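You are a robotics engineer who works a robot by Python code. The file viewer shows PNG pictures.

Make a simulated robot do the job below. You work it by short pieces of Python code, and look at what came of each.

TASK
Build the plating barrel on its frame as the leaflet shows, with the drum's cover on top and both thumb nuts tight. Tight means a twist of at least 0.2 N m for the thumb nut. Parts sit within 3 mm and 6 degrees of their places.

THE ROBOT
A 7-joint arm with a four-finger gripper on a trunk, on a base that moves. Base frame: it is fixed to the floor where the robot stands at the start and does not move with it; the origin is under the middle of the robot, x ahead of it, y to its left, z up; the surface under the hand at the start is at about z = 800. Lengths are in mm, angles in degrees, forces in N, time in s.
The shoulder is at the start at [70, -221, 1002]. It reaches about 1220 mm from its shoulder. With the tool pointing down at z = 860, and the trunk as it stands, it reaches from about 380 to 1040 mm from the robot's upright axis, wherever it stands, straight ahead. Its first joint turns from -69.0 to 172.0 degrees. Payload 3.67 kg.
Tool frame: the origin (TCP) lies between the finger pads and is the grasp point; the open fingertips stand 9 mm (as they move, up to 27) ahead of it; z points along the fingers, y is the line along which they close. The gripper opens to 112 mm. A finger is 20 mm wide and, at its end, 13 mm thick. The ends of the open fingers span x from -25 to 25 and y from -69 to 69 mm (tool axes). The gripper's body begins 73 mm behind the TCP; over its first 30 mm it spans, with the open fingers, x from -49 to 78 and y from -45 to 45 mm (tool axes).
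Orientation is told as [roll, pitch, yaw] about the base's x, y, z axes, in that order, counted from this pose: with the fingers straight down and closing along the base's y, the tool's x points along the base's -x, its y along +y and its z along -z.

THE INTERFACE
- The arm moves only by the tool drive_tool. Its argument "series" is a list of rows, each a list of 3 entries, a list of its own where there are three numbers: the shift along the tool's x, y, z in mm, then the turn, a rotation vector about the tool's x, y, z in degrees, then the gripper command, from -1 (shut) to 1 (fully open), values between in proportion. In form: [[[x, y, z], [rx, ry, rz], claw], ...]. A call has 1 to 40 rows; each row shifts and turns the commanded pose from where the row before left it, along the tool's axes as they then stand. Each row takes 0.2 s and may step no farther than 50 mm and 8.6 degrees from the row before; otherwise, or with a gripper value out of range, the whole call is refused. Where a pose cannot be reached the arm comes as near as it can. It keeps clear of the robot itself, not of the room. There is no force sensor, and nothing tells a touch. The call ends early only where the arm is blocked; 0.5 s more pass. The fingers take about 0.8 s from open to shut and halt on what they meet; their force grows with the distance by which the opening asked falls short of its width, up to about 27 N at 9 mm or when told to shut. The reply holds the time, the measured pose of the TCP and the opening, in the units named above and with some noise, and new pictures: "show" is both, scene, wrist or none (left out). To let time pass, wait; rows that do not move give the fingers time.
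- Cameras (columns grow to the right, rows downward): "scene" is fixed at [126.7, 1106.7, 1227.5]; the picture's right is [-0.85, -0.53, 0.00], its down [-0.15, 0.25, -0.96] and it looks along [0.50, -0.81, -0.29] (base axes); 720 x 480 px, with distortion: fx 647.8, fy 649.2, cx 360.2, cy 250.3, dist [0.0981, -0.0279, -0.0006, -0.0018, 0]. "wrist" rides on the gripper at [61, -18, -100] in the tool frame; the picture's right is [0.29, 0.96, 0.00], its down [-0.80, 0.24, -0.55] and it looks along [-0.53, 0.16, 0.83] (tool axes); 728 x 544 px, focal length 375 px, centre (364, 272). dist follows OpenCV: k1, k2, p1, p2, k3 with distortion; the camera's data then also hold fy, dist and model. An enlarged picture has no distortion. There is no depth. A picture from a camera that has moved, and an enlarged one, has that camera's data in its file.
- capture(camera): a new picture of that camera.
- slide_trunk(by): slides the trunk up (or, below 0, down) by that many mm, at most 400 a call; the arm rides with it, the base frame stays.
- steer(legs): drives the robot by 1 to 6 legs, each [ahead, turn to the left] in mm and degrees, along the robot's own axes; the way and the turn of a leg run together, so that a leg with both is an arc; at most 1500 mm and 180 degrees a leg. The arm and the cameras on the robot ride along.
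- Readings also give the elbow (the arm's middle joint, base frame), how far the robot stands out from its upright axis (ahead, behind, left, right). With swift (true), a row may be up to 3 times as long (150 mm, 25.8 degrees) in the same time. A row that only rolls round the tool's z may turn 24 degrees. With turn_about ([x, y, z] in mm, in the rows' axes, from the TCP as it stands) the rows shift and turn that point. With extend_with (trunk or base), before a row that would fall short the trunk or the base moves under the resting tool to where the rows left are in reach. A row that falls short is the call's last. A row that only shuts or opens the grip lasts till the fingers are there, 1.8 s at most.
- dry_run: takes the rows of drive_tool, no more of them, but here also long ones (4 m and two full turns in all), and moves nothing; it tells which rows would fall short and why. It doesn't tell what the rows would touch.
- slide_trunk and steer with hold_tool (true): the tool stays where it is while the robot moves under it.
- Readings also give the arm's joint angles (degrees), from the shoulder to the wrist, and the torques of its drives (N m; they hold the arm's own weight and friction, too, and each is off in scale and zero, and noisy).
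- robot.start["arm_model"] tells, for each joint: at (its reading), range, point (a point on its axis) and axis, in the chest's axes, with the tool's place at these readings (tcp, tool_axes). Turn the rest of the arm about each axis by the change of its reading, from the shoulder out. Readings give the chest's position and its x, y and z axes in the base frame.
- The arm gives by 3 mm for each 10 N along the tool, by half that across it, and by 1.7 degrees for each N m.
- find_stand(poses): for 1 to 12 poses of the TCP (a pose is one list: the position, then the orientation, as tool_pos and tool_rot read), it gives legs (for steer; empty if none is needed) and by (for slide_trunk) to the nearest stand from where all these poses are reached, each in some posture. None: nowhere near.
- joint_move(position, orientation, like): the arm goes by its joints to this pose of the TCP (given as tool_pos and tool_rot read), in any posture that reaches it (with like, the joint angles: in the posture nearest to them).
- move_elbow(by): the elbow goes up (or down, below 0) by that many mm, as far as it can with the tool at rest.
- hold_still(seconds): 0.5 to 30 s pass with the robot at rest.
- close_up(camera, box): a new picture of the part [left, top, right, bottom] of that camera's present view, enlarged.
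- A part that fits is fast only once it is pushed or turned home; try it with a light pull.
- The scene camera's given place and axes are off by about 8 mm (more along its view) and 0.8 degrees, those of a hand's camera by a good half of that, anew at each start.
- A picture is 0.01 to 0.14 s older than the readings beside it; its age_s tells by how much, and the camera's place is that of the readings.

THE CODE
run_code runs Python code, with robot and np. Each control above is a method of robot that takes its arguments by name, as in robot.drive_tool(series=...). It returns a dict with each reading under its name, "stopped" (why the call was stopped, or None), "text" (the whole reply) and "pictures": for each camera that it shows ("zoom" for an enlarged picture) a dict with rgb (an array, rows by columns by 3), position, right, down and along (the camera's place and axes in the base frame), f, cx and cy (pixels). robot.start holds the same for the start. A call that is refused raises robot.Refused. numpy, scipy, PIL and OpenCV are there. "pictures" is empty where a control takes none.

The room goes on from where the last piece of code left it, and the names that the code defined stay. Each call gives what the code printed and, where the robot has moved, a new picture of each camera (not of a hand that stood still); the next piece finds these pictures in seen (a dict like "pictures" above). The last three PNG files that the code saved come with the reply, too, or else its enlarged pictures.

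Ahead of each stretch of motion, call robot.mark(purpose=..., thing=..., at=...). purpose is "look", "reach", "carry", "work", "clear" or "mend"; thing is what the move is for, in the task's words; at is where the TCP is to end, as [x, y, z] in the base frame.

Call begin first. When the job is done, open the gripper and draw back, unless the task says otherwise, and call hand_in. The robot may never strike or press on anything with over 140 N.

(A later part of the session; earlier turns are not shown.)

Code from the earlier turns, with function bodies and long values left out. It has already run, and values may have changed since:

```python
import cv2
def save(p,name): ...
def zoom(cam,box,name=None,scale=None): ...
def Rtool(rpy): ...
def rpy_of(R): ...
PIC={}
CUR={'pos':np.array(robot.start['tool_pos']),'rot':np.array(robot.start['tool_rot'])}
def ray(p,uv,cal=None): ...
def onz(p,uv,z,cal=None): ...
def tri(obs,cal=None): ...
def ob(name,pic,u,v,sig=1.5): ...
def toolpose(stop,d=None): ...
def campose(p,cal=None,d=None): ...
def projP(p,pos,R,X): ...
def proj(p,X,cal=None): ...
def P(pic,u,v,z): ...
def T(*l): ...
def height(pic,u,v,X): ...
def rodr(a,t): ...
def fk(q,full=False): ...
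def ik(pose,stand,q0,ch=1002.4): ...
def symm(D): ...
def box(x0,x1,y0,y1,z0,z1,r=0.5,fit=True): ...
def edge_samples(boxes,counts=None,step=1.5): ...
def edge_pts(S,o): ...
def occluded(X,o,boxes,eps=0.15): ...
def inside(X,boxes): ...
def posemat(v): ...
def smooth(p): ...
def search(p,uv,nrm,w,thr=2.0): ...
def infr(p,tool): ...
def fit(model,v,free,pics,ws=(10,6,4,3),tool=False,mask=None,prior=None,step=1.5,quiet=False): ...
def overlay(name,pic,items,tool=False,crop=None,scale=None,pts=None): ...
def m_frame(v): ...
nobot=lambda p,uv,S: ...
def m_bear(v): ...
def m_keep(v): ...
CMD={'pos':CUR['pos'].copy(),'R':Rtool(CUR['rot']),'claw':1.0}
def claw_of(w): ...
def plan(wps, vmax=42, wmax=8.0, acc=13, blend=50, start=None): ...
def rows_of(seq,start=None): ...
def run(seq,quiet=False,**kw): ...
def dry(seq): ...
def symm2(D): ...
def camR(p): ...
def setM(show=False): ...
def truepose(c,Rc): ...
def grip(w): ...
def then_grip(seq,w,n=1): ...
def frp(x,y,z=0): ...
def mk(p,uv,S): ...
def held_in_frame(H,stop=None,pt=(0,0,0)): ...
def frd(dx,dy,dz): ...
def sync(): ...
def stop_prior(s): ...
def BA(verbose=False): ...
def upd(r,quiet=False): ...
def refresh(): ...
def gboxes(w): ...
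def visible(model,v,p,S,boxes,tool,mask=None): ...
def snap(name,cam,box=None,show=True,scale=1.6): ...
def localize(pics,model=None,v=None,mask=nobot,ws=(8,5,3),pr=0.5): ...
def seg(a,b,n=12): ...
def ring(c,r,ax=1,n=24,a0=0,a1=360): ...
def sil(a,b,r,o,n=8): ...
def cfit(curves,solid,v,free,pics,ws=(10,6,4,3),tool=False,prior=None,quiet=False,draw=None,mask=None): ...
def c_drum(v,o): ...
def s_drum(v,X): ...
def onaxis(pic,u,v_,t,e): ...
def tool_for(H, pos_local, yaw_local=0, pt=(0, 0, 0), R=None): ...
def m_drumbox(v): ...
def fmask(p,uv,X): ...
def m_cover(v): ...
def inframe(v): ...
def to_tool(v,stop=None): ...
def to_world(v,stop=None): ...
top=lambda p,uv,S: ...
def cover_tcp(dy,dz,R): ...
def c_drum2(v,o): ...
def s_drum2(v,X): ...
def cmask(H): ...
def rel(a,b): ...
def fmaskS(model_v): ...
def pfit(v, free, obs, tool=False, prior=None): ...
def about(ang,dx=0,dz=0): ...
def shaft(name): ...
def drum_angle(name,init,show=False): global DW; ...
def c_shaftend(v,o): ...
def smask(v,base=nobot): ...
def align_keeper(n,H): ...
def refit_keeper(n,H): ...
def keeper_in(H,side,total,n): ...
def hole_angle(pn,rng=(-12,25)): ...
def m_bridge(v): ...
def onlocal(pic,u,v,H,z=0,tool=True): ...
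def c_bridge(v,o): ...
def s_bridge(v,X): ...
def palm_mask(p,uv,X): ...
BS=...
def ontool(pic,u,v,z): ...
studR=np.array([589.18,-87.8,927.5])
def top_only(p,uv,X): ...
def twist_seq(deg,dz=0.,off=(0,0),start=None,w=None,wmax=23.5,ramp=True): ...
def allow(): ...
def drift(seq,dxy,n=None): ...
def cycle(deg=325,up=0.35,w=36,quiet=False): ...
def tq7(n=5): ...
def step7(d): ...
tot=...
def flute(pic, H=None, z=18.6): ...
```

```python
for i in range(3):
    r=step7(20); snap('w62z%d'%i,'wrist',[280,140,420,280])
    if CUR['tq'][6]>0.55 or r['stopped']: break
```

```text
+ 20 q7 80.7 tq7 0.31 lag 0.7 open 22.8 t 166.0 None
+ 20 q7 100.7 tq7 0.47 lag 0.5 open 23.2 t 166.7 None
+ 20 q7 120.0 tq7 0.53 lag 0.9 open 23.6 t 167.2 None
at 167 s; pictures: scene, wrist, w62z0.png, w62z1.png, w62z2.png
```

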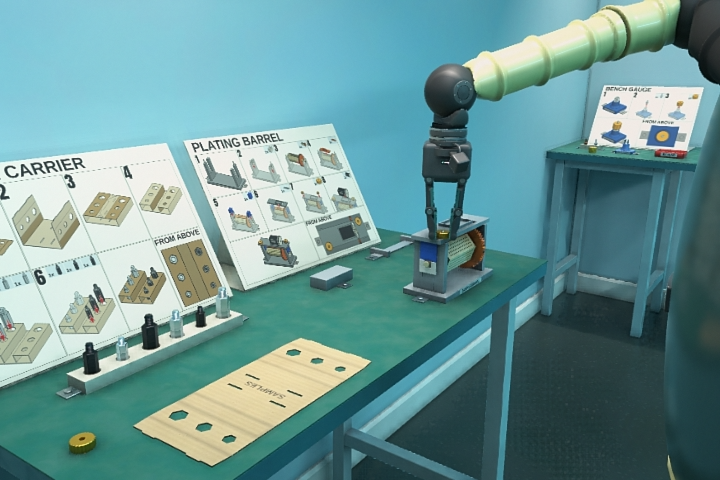

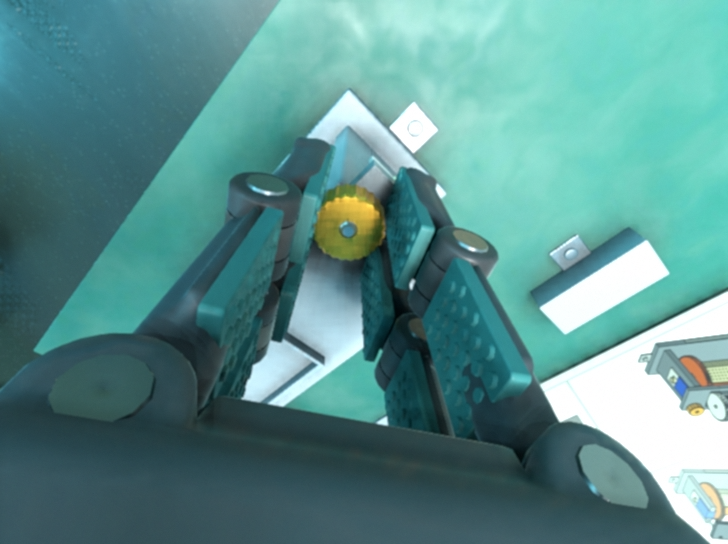

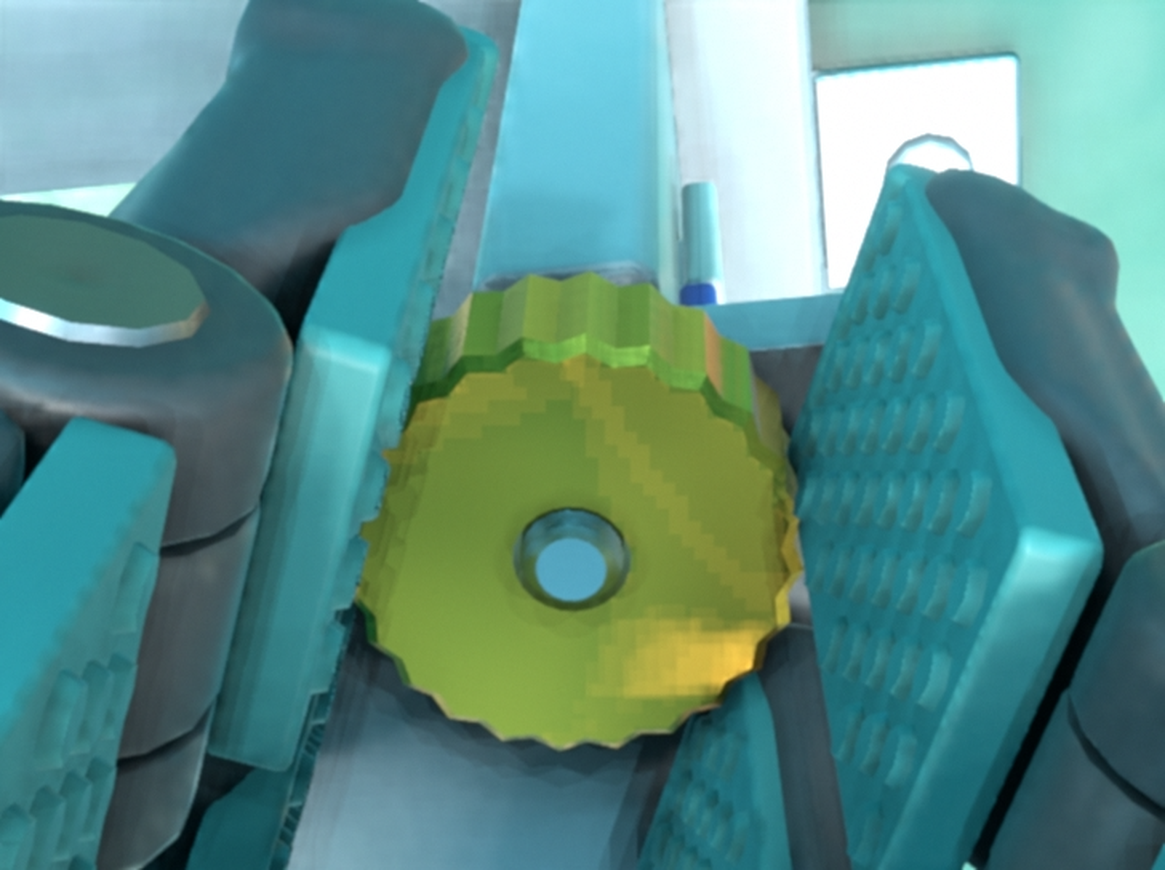

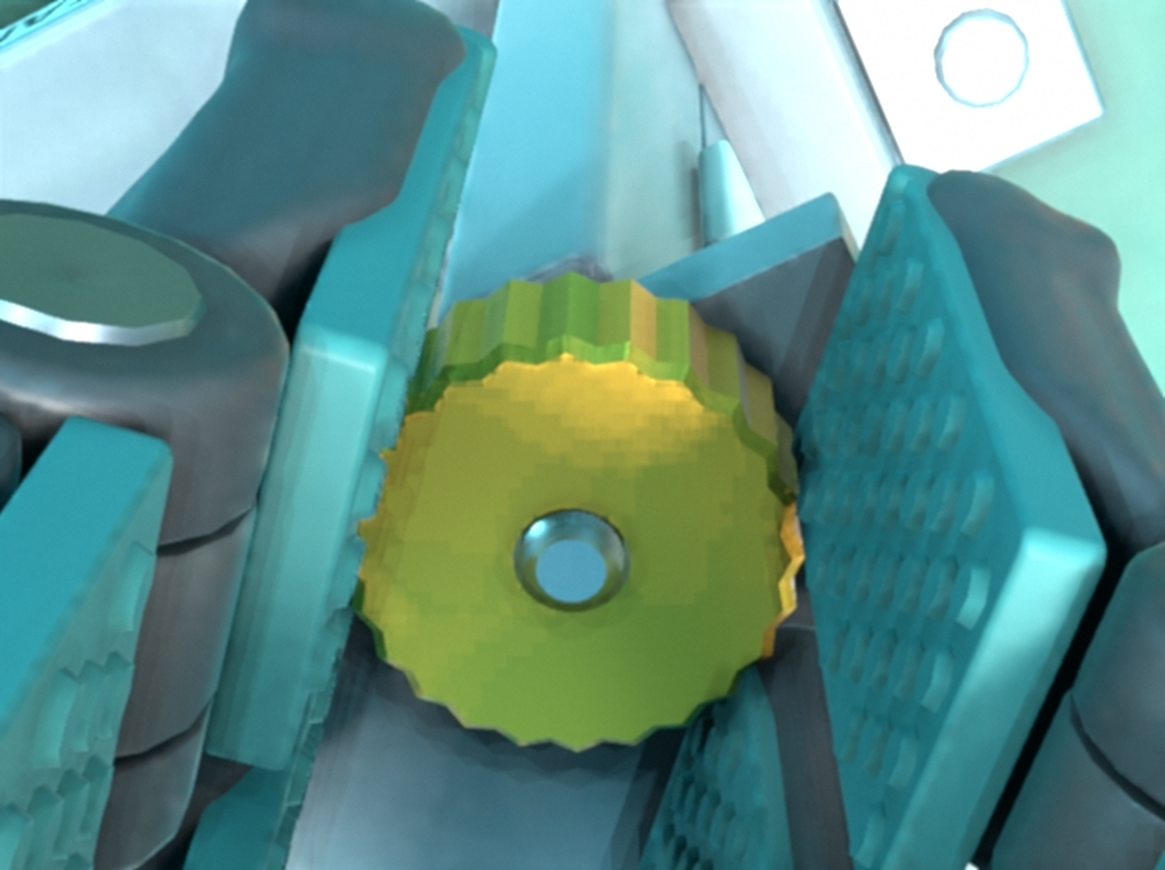

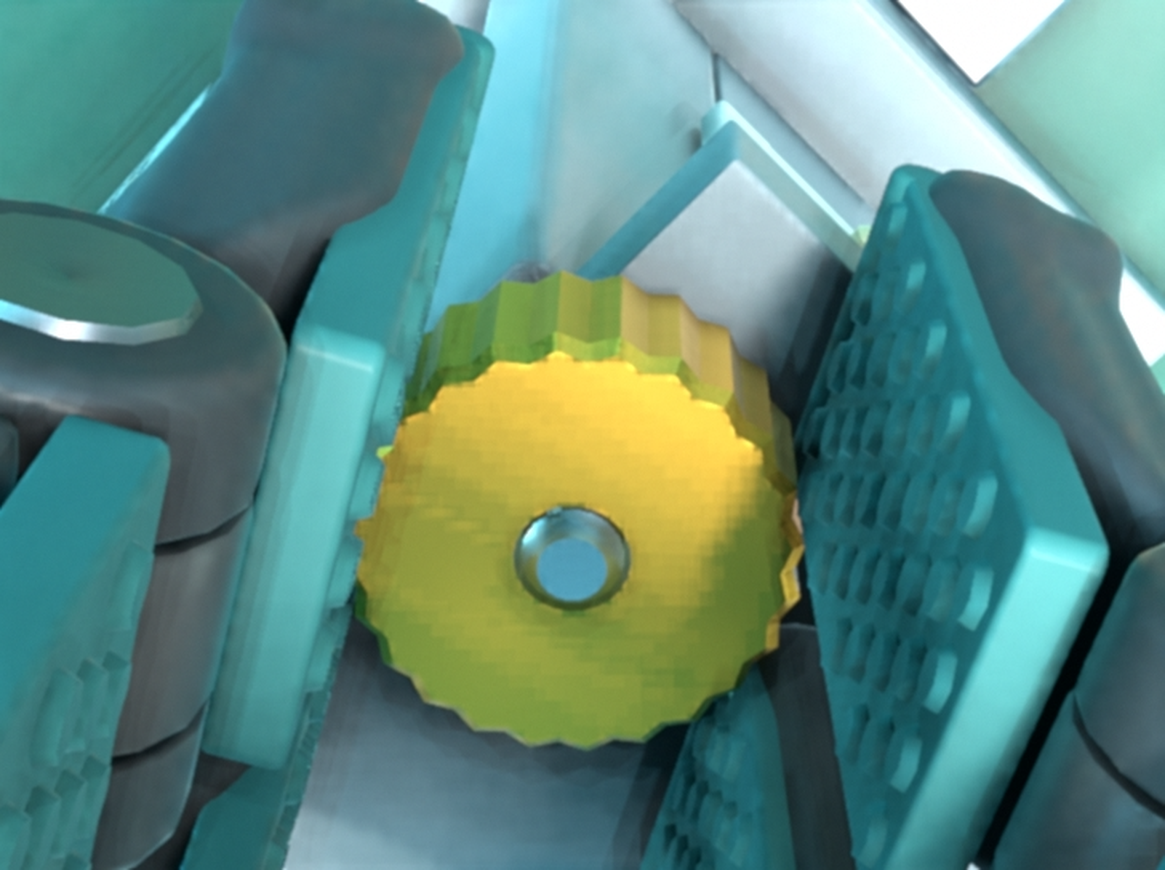

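```python
p0=CMD['pos'].copy(); y0=rpy_of(CMD['R'])[2]; print(p0,y0)
N2=np.array([713.7,706.4,810.6])
st=dict(pos=p0,R=CMD['R'],claw=claw_of(40))
seqA=[(p0,CMD['R'],claw_of(40))]
seqB=plan([dict(pos=p0+[0,0,36],rot=[0,0,y0+5],b=20),dict(pos=[680,560,955],rot=[0,0,30],w=44,b=110),dict(pos=[N2[0],N2[1],868],rot=[0,0,55],w=44)],start=st,vmax=45)
for s in seqB: print(s[0],round(rpy_of(s[1])[2],1))
dry(seqA+seqB)
```

```text
[558.25  75.3  946.23] -68.00000000000003
[558.25  75.3  952.49] -67.1
[558.57  76.58 971.12] -64.3
[563.77  97.26 981.  ] -58.8
[573.64 136.56 978.79] -51.2
[583.91 177.47 976.49] -43.4
[594.19 218.38 974.19] -35.5
[604.47 259.29 971.89] -27.7
[614.74 300.2  969.59] -19.8
[625.02 341.11 967.3 ] -12.0
[635.3  382.03 965.  ] -4.1
[645.57 422.94 962.7 ] 3.7
[655.84 463.82 960.28] 11.6
[665.81 503.96 955.25] 19.4
[675.39 543.1  946.6 ] 27.3
[685.   583.02 933.64] 34.2
[694.34 622.54 916.35] 40.7
[702.77 658.9  896.23] 46.9
[708.84 685.29 880.55] 51.4
[712.48 701.12 871.14] 54.1
[713.7 706.4 868. ] 55.0
dry 21 every row is in reach
at 167 s; pictures: scene, wrist
```

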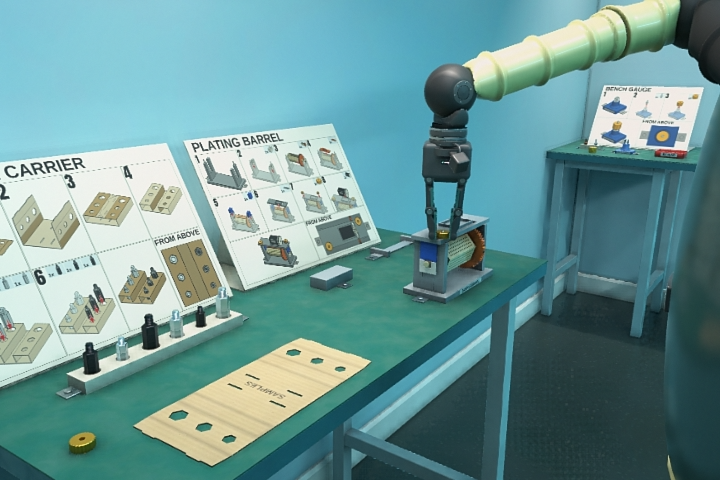

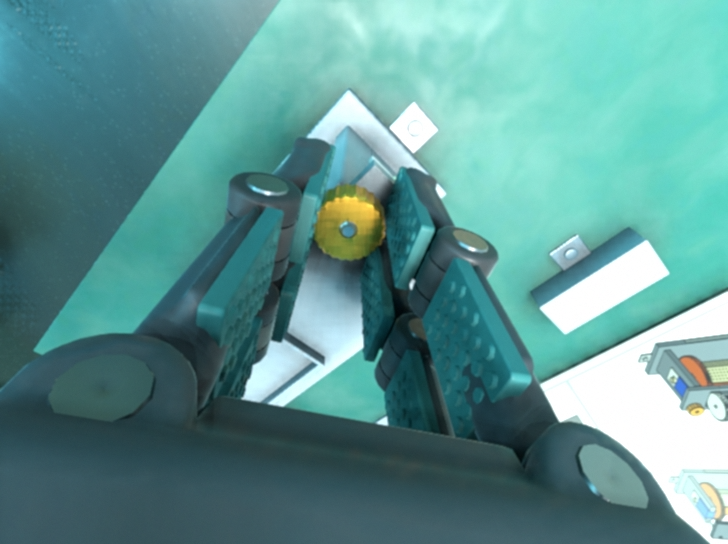

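```python
robot.mark(purpose='clear',thing='thumb nut',at=(p0+[0,0,36]).tolist())
r=run(seqA)
robot.mark(purpose='reach',thing='second thumb nut',at=[N2[0],N2[1],829.4])
r=run(seqB); sN=CUR['stop']
snap('wN2z','wrist',[302,150,402,225]); snap('sN2z','scene',[36,385,132,465]); snap('sN2f','scene',[400,195,520,275])
```

```text
stop 67 t 167.8 pos [557.09  75.26 944.12] rot [  0.31   0.14 -67.83] open 39.7 
  q [136.3  61.   42.3 124.8 -75.7 -74.  120.6] tq [ 29.79 -20.39  15.62  -7.47   0.26  -0.29   0.19] chest z 1107.8
  rows 1 err pos [-1.16 -0.04 -2.11] err rot [ 0.25 -0.24  0.17] None
stop 68 t 172.8 pos [714.12 706.1  866.88] rot [ 0.26  0.13 54.9 ] open 44.2 
  q [102.2  -7.5  70.2  69.7 -70.5 -74.9  17.5] tq [49.64  4.86 15.76 -8.37  0.28 -0.25  0.09] chest z 1106.3
  rows 20 err pos [ 0.42 -0.3  -1.12] err rot [ 0.04  0.29 -0.1 ] None
at 173 s; pictures: scene, wrist, wN2z.png, sN2z.png, sN2f.png
```

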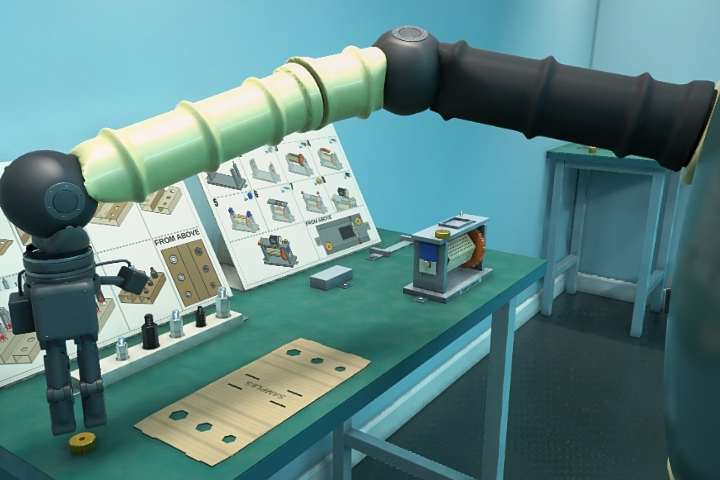

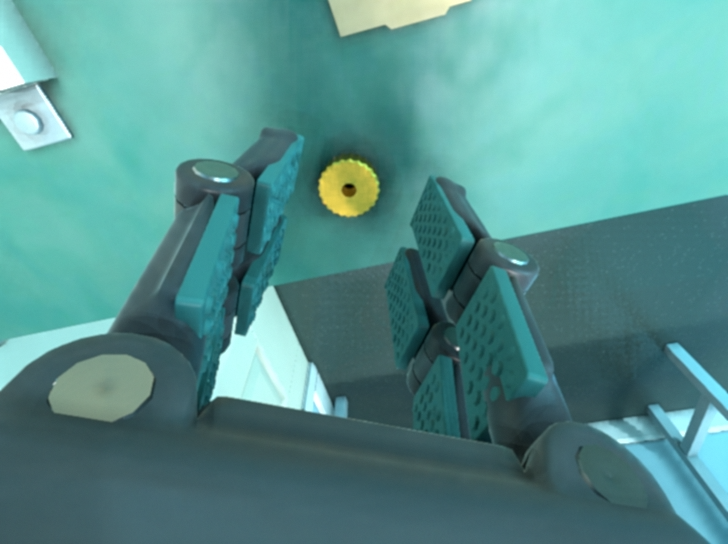

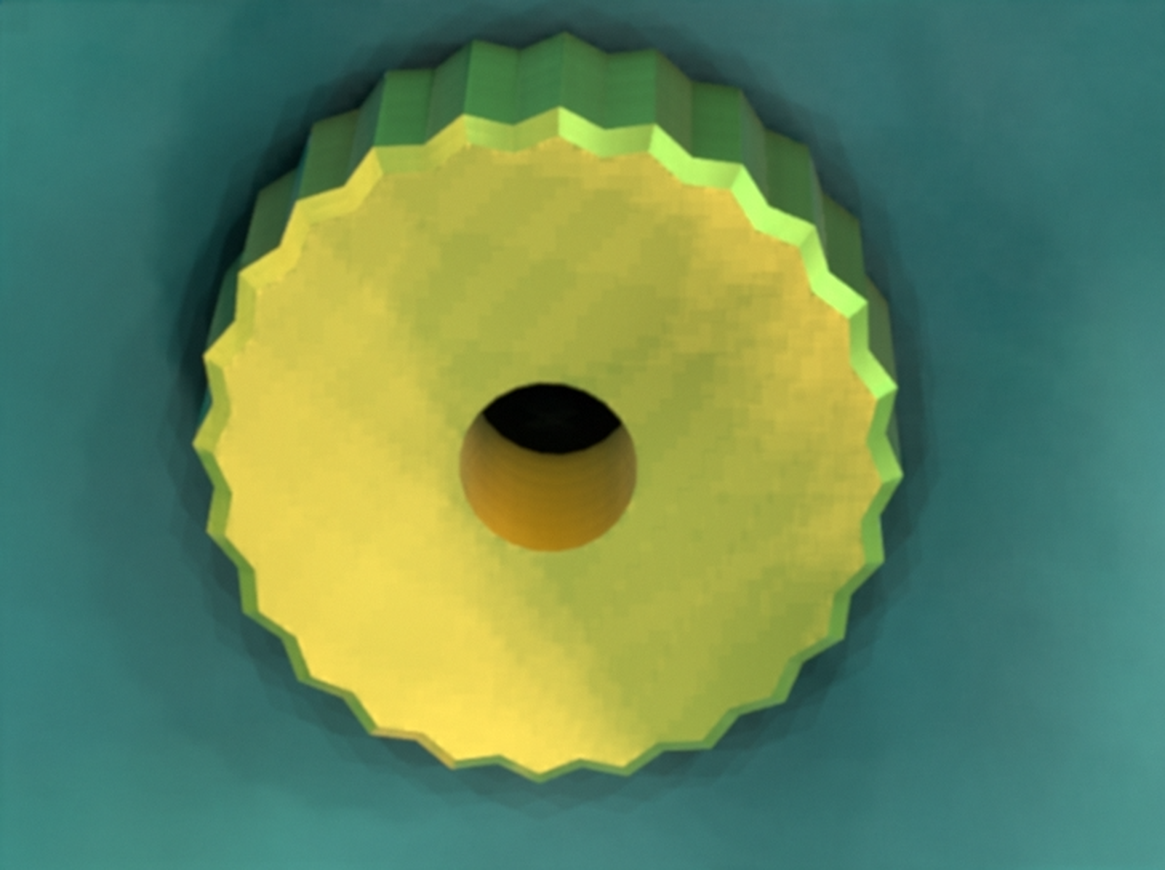

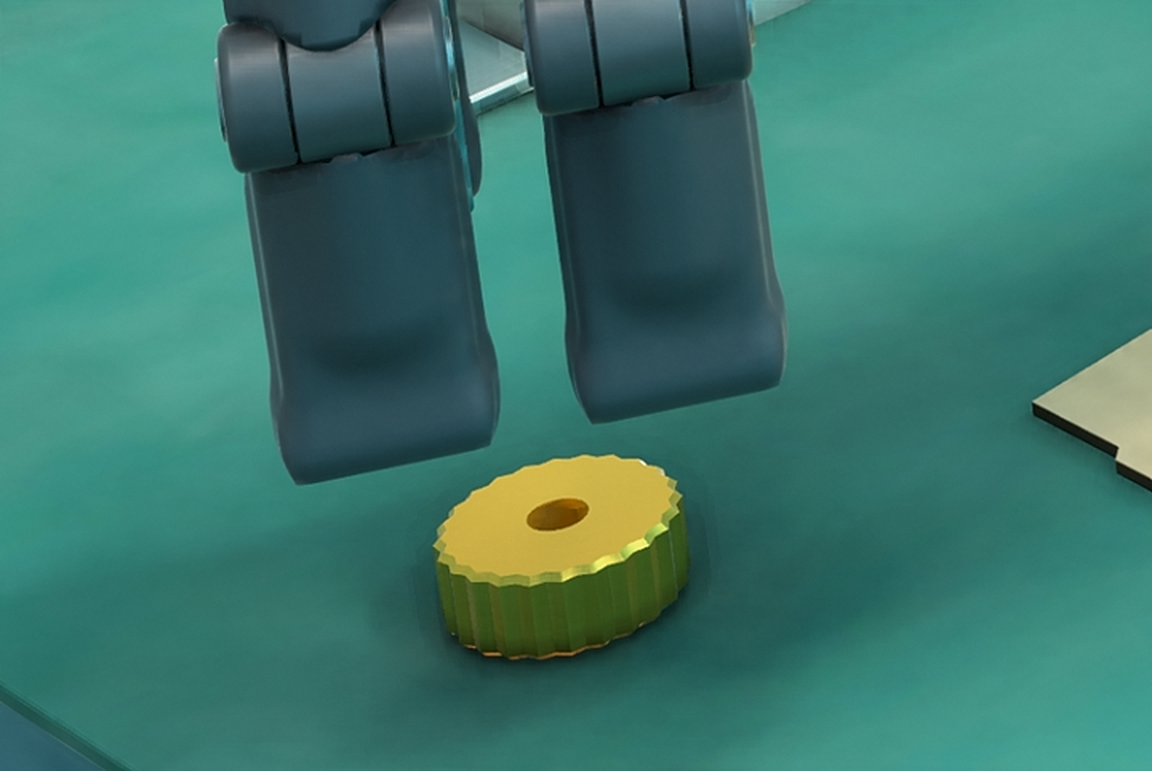

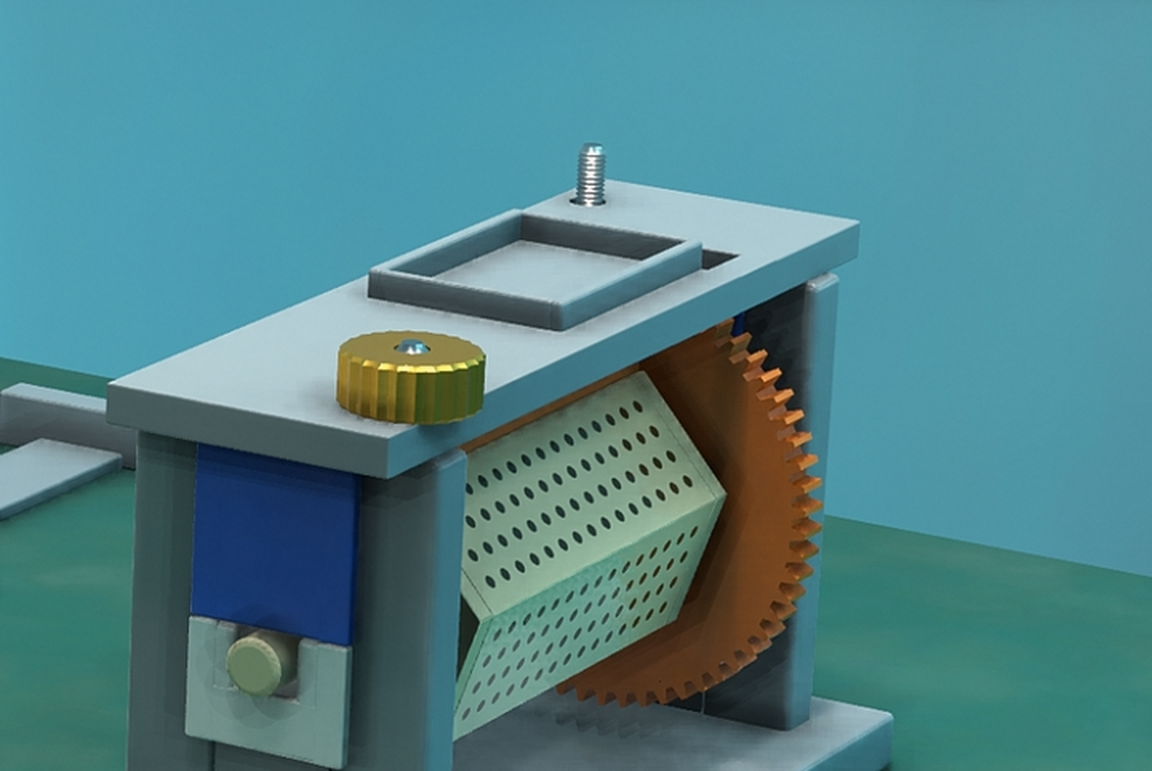

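```python
print(ontool('w48z',575,462,56.1), np.linalg.norm(ontool('w48z',224,403,56.8)-ontool('w48z',927,425,56.8)))
for z in (54.5,55,56): print(z,ontool('wN2z',548,467,z),np.linalg.norm(ontool('wN2z',193,443,z+0.7)-ontool('wN2z',902,474,z+0.7)))
print(T(('wN2z',548,467),('sN2z',557,514)))
o=ontool('wN2z',548,467,55.)
G2=CMD['pos']+CMD['R']@np.array([o[0],o[1],36.3]); print(G2)
robot.mark(purpose='reach',thing='second thumb nut',at=G2.tolist())
r=run(then_grip(plan([dict(pos=G2,w=38)],acc=10),0))
snap('wN2g','wrist',[280,140,420,280]); snap('sN2g','scene',[36,395,132,475])
```

```text
[0.33 0.41] 26.64876634801015
54.5 [ 0.46 -0.65] 26.7650177487987
55 [ 0.27 -0.61] 26.850477058391263
56 [-0.12 -0.53] 27.021395677603035
(array([714.4 , 706.06, 810.57]), [0.02, 0.02])
[714.04 705.83 831.7 ]
stop 69 t 174.6 pos [714.82 704.41 830.49] rot [ 0.02 -0.15 54.9 ] open 23.3 
  q [100.   -7.8  68.6  69.6 -72.2 -72.5  18. ] tq [49.28  3.2  15.66 -7.82  0.25 -0.25  0.09] chest z 1109.7
  rows 5 err pos [ 0.78 -1.42 -1.21] err rot [ 0.13 -0.07 -0.1 ] None
at 175 s; pictures: scene, wrist, wN2g.png, sN2g.png
```

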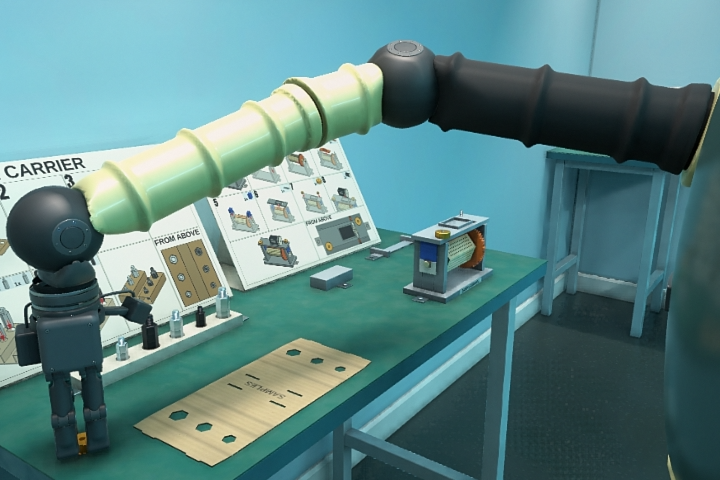

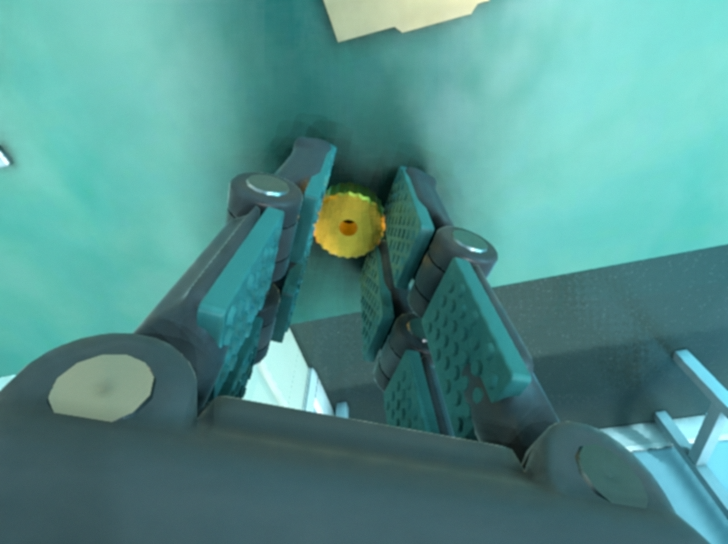

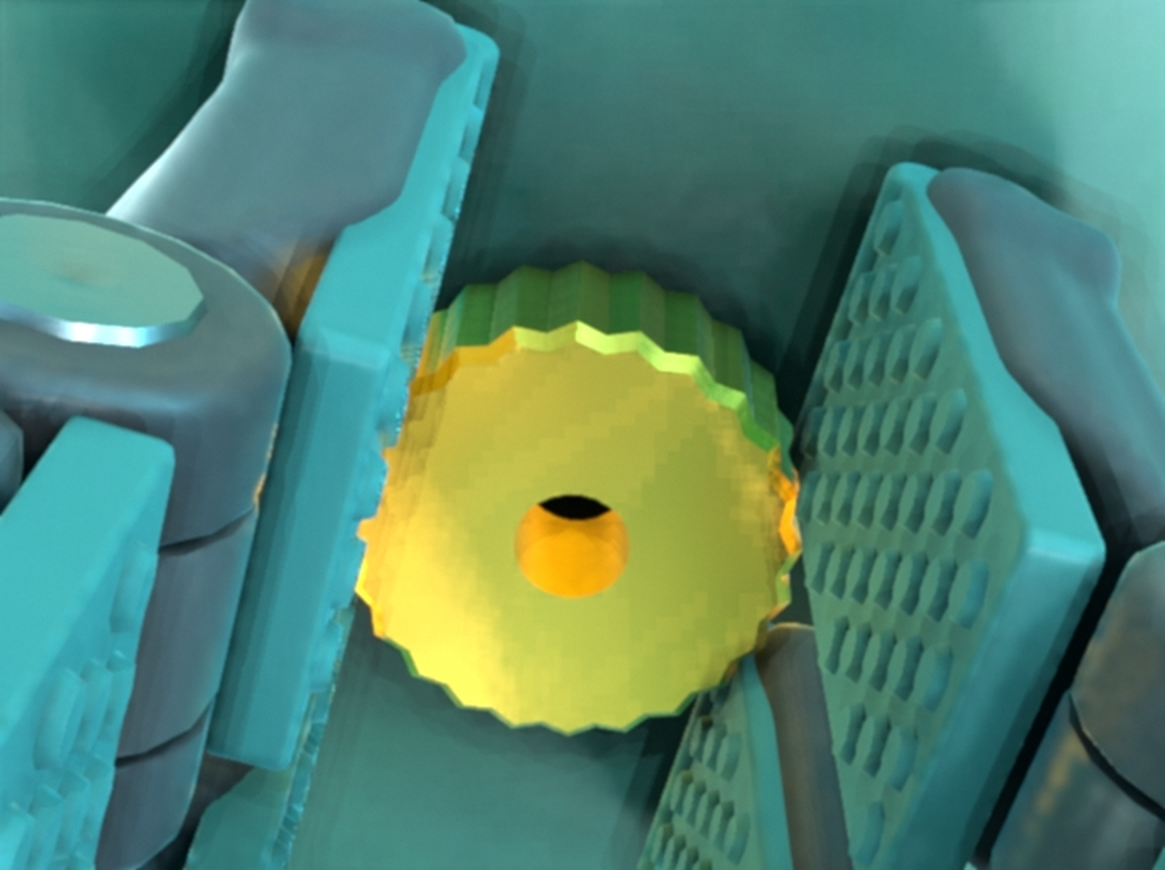

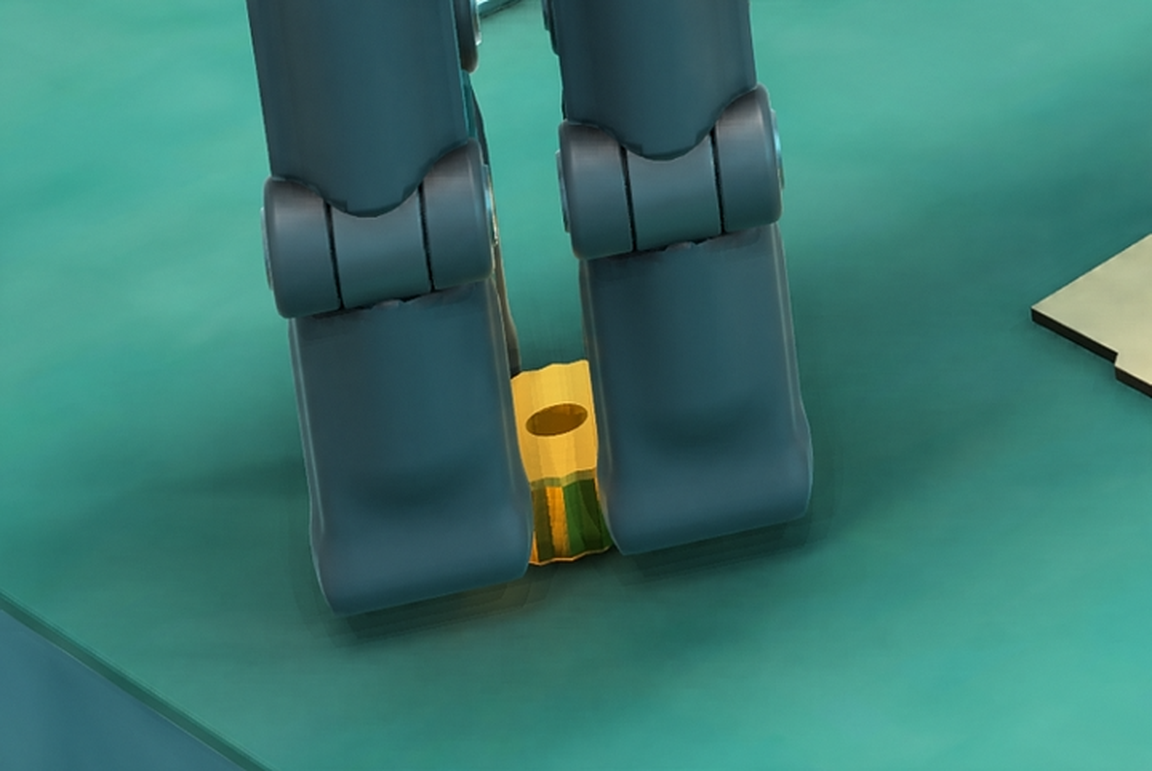

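```python
hN=np.array([*ontool('wN2g',573,545,19.65),19.65+11.3]); print(hN)
RN=Rtool([0,0,194])
tN=studR+[0.3,0,5]-RN@hN; print(tN)
robot.mark(purpose='carry',thing='second thumb nut',at=(tN-[0,0,13]).tolist())
seq=plan([dict(pos=CMD['pos']+[-3,-14,75],rot=[0,0,63],b=55),dict(pos=[630,200,985],rot=[0,0,143],b=100),dict(pos=tN+[0,0,16],R=RN,b=14),dict(pos=tN,v=10)],vmax=46)
for s in seq: print(s[0],round(rpy_of(s[1])[2],1))
r=run(seq); sR=CUR['stop']
snap('wR','wrist'); snap('wRz','wrist',[280,140,420,280]); snap('sRz','scene',[438,187,486,227])
```

```text
[ 0.27  0.22 30.95]
[589.16 -87.65 963.45]
[713.8  704.7  837.76] 55.6
[713.07 701.26 855.93] 57.6
[710.94 689.91 884.34] 61.2
[705.78 659.72 909.27] 67.9
[698.67 616.74 918.66] 75.2
[691.47 573.05 925.61] 82.3
[684.27 529.37 932.56] 89.4
[677.08 485.69 939.52] 96.5
[669.88 442.01 946.47] 103.6
[662.68 398.32 953.43] 110.7
[655.48 354.64 960.38] 117.8
[648.28 310.96 967.34] 125.0
[641.13 267.21 973.88] 132.1
[634.15 223.21 978.76] 139.2
[627.41 179.29 981.86] 146.6
[620.91 135.52 983.23] 154.4
[614.61  91.61 982.91] 162.2
[608.37  47.65 982.06] 170.0
[602.13   3.7  981.21] 177.8
[596.26 -37.69 980.41] -174.9
[591.99 -67.7  979.83] -169.5
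[589.81 -83.09 977.21] -166.4
[589.19 -87.48 969.34] -166.0
[589.16 -87.65 963.45] -166.0
stop 70 t 180.2 pos [590.04 -87.12 963.37] rot [  -0.14    0.14 -166.03] open 23.3 
  q [ 114.2   77.7   71.9  113.1  -83.1  -93.1 -159.1] tq [ 26.82 -15.52  18.19  -4.78   0.24  -0.26   0.16] chest z 1103.5
  rows 24 err pos [ 0.88  0.53 -0.08] err rot [ 0.17 -0.1  -0.03] None
at 180 s; pictures: scene, wrist, wR.png, wRz.png, sRz.png
```

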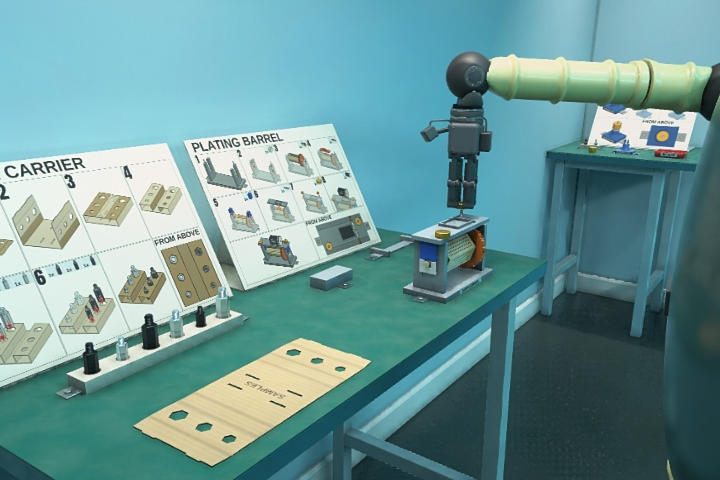

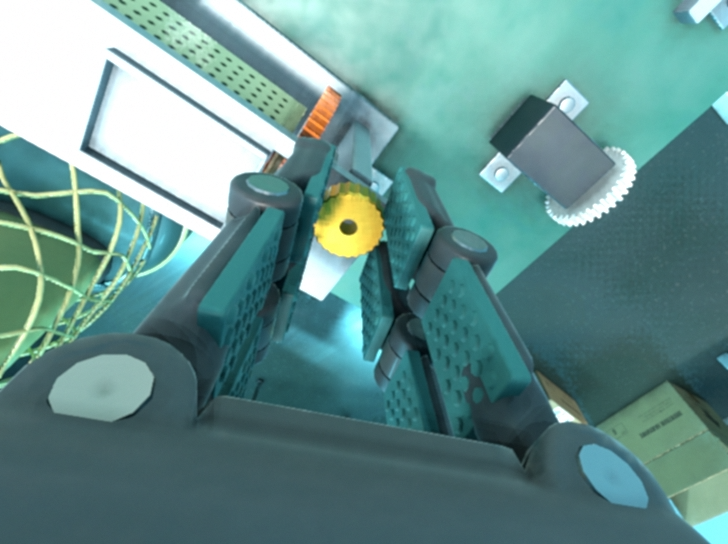

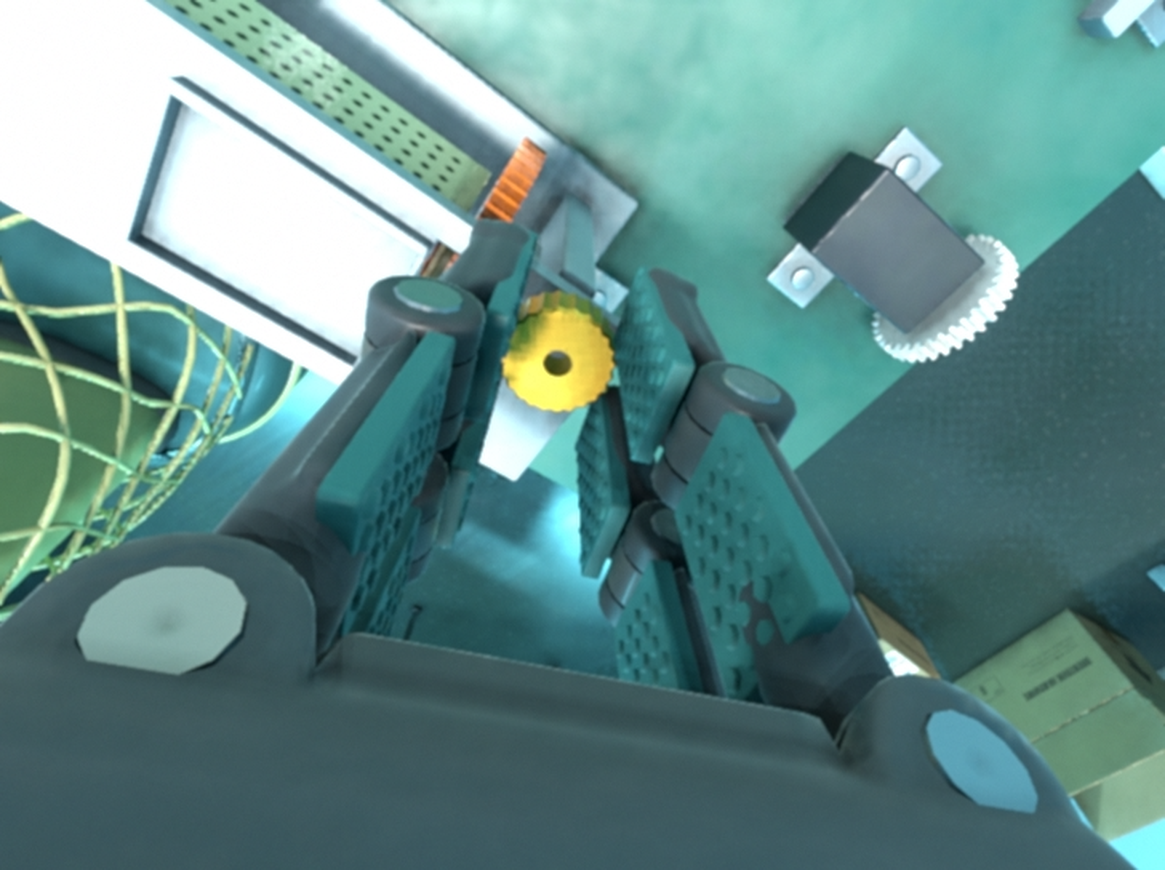

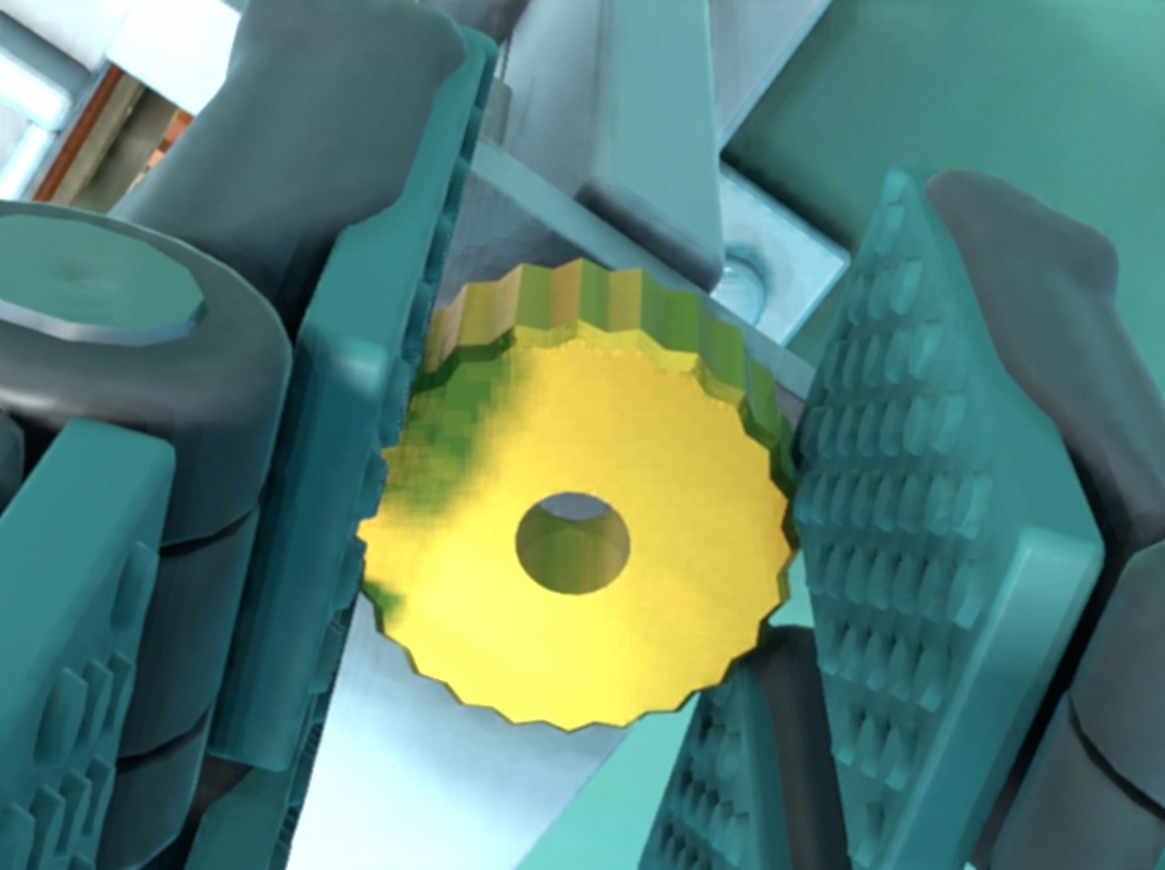

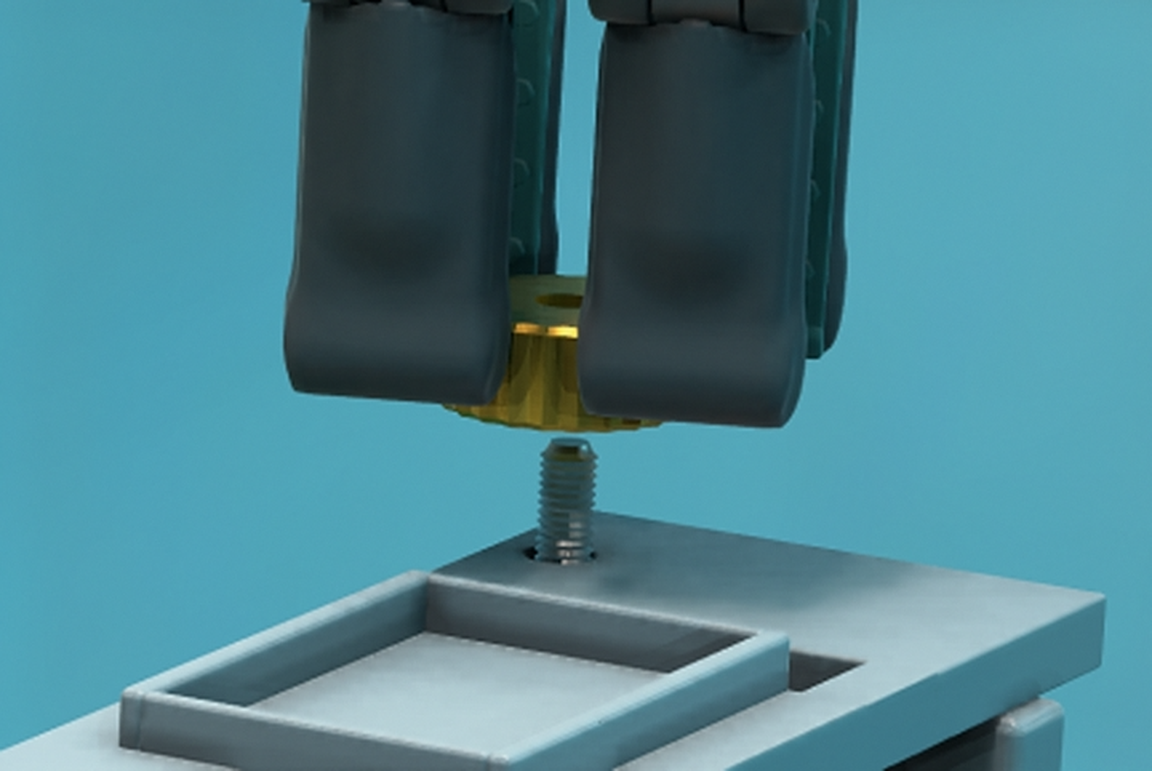

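```python
snap('wRm','wrist',[465,70,665,240]); snap('wRc','wrist',[60,30,300,250],show=False)
u=cfit(c_bridge,s_bridge,BS,['x','y','z'],['wR','wRz','wRc'],ws=(8,5,3),prior={'x':1,'y':1,'z':0.3},draw={'o1.png':'wR'})
print('bridge seen off by',[round(u[k]-BS[k],2) for k in 'xyz'])
u2=fit(m_bridge,BS,['x','y','z'],['wR','wRc'],ws=(6,4,3),prior={'x':1,'y':1,'z':0.3}); print([round(u2[k]-BS[k],2) for k in 'xyz'])
print(onlocal('wR',513,482,BS,tool=False))
t,Q=toolpose(sR); print('nut axis',t+Q@np.array([*ontool('wRz',573,543,19.9),19.9]), studR)
print(height('sRz',568,301,studR), height('sRz',569,441,studR))
```

```text
{'x': 573.65, 'y': -5.82, 'z': 915.87} n [83, 19, 41] med 0.47
bridge seen off by [-0.06, 0.1, 0.4]
{'x': 573.7, 'y': -5.98, 'z': 915.81} n [171, 201] med 0.62
[-0.01, -0.07, 0.35]
[-30.78 -99.06]
nut axis [590.39 -87.2  943.47] [589.18 -87.8  927.5 ]
[589.8  -87.56 942.68] [588.95 -87.89 927.86]
at 180 s; pictures: wRm.png, o1.png
```

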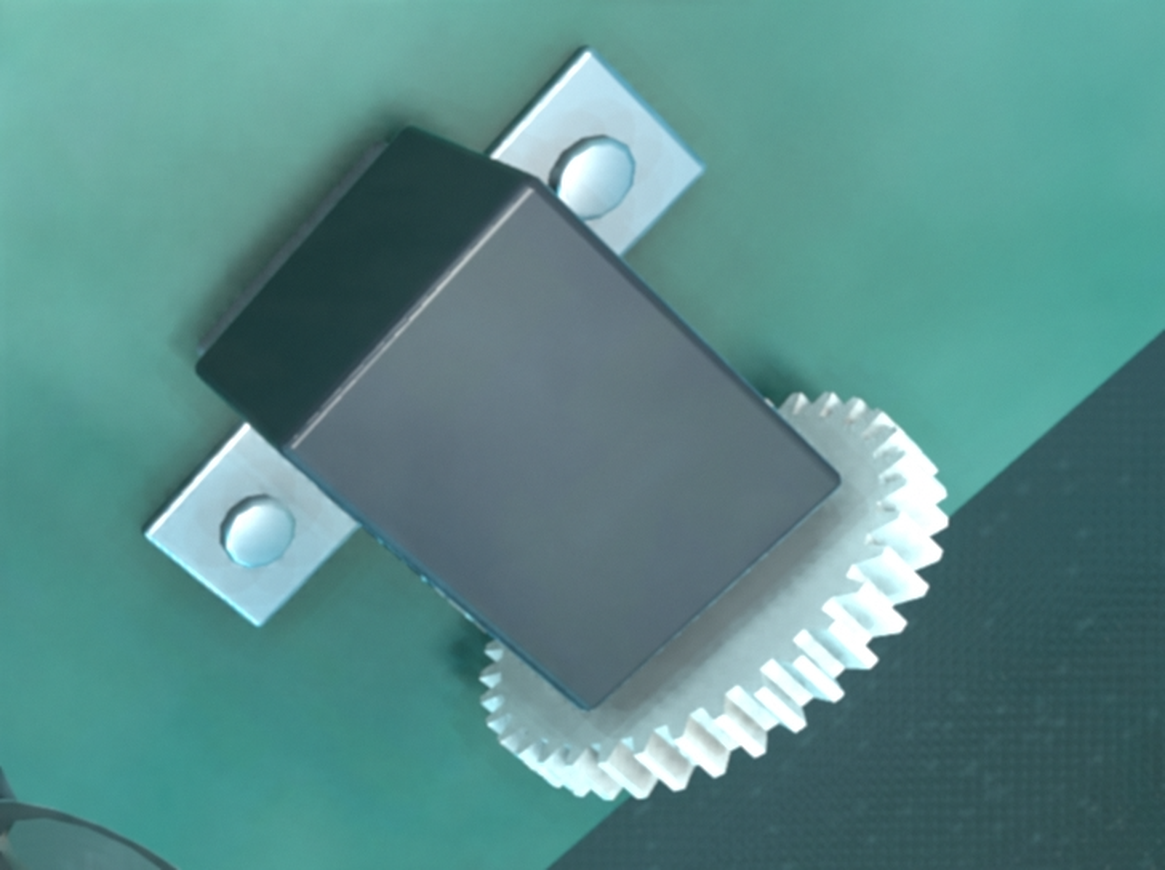

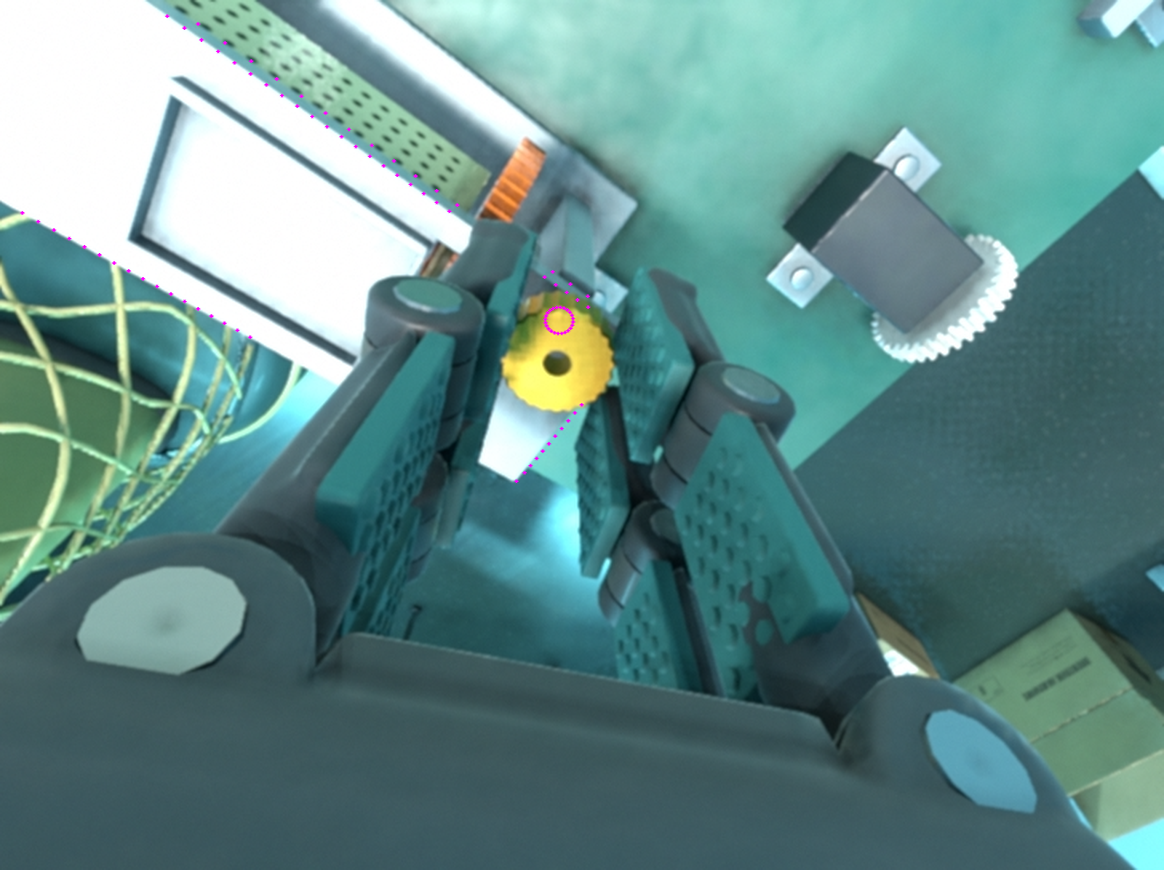

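```python
pA=CMD['pos']+np.array([-0.9,-0.45,-3.0]); pB=pA+[0,0,-10.3]
robot.mark(purpose='carry',thing='second thumb nut',at=pB.tolist())
r=run(plan([dict(pos=pA,v=3,b=1),dict(pos=pB,v=3.5)],acc=3))
snap('wR1','wrist',[280,140,420,280]); snap('sR1','scene',[438,187,486,227])
```

```text
stop 71 t 181.6 pos [589.98 -87.42 951.64] rot [  -0.18    0.11 -165.99] open 23.3 
  q [ 113.7   77.9   71.2  113.4  -83.7  -92.  -159.2] tq [ 23.15 -14.34  15.03  -5.23  -0.14  -0.1    0.18] chest z 1103.7
  rows 6 err pos [1.71 0.68 1.49] err rot [ 0.2  -0.06  0.01] None
at 182 s; pictures: scene, wrist, wR1.png, sR1.png
```

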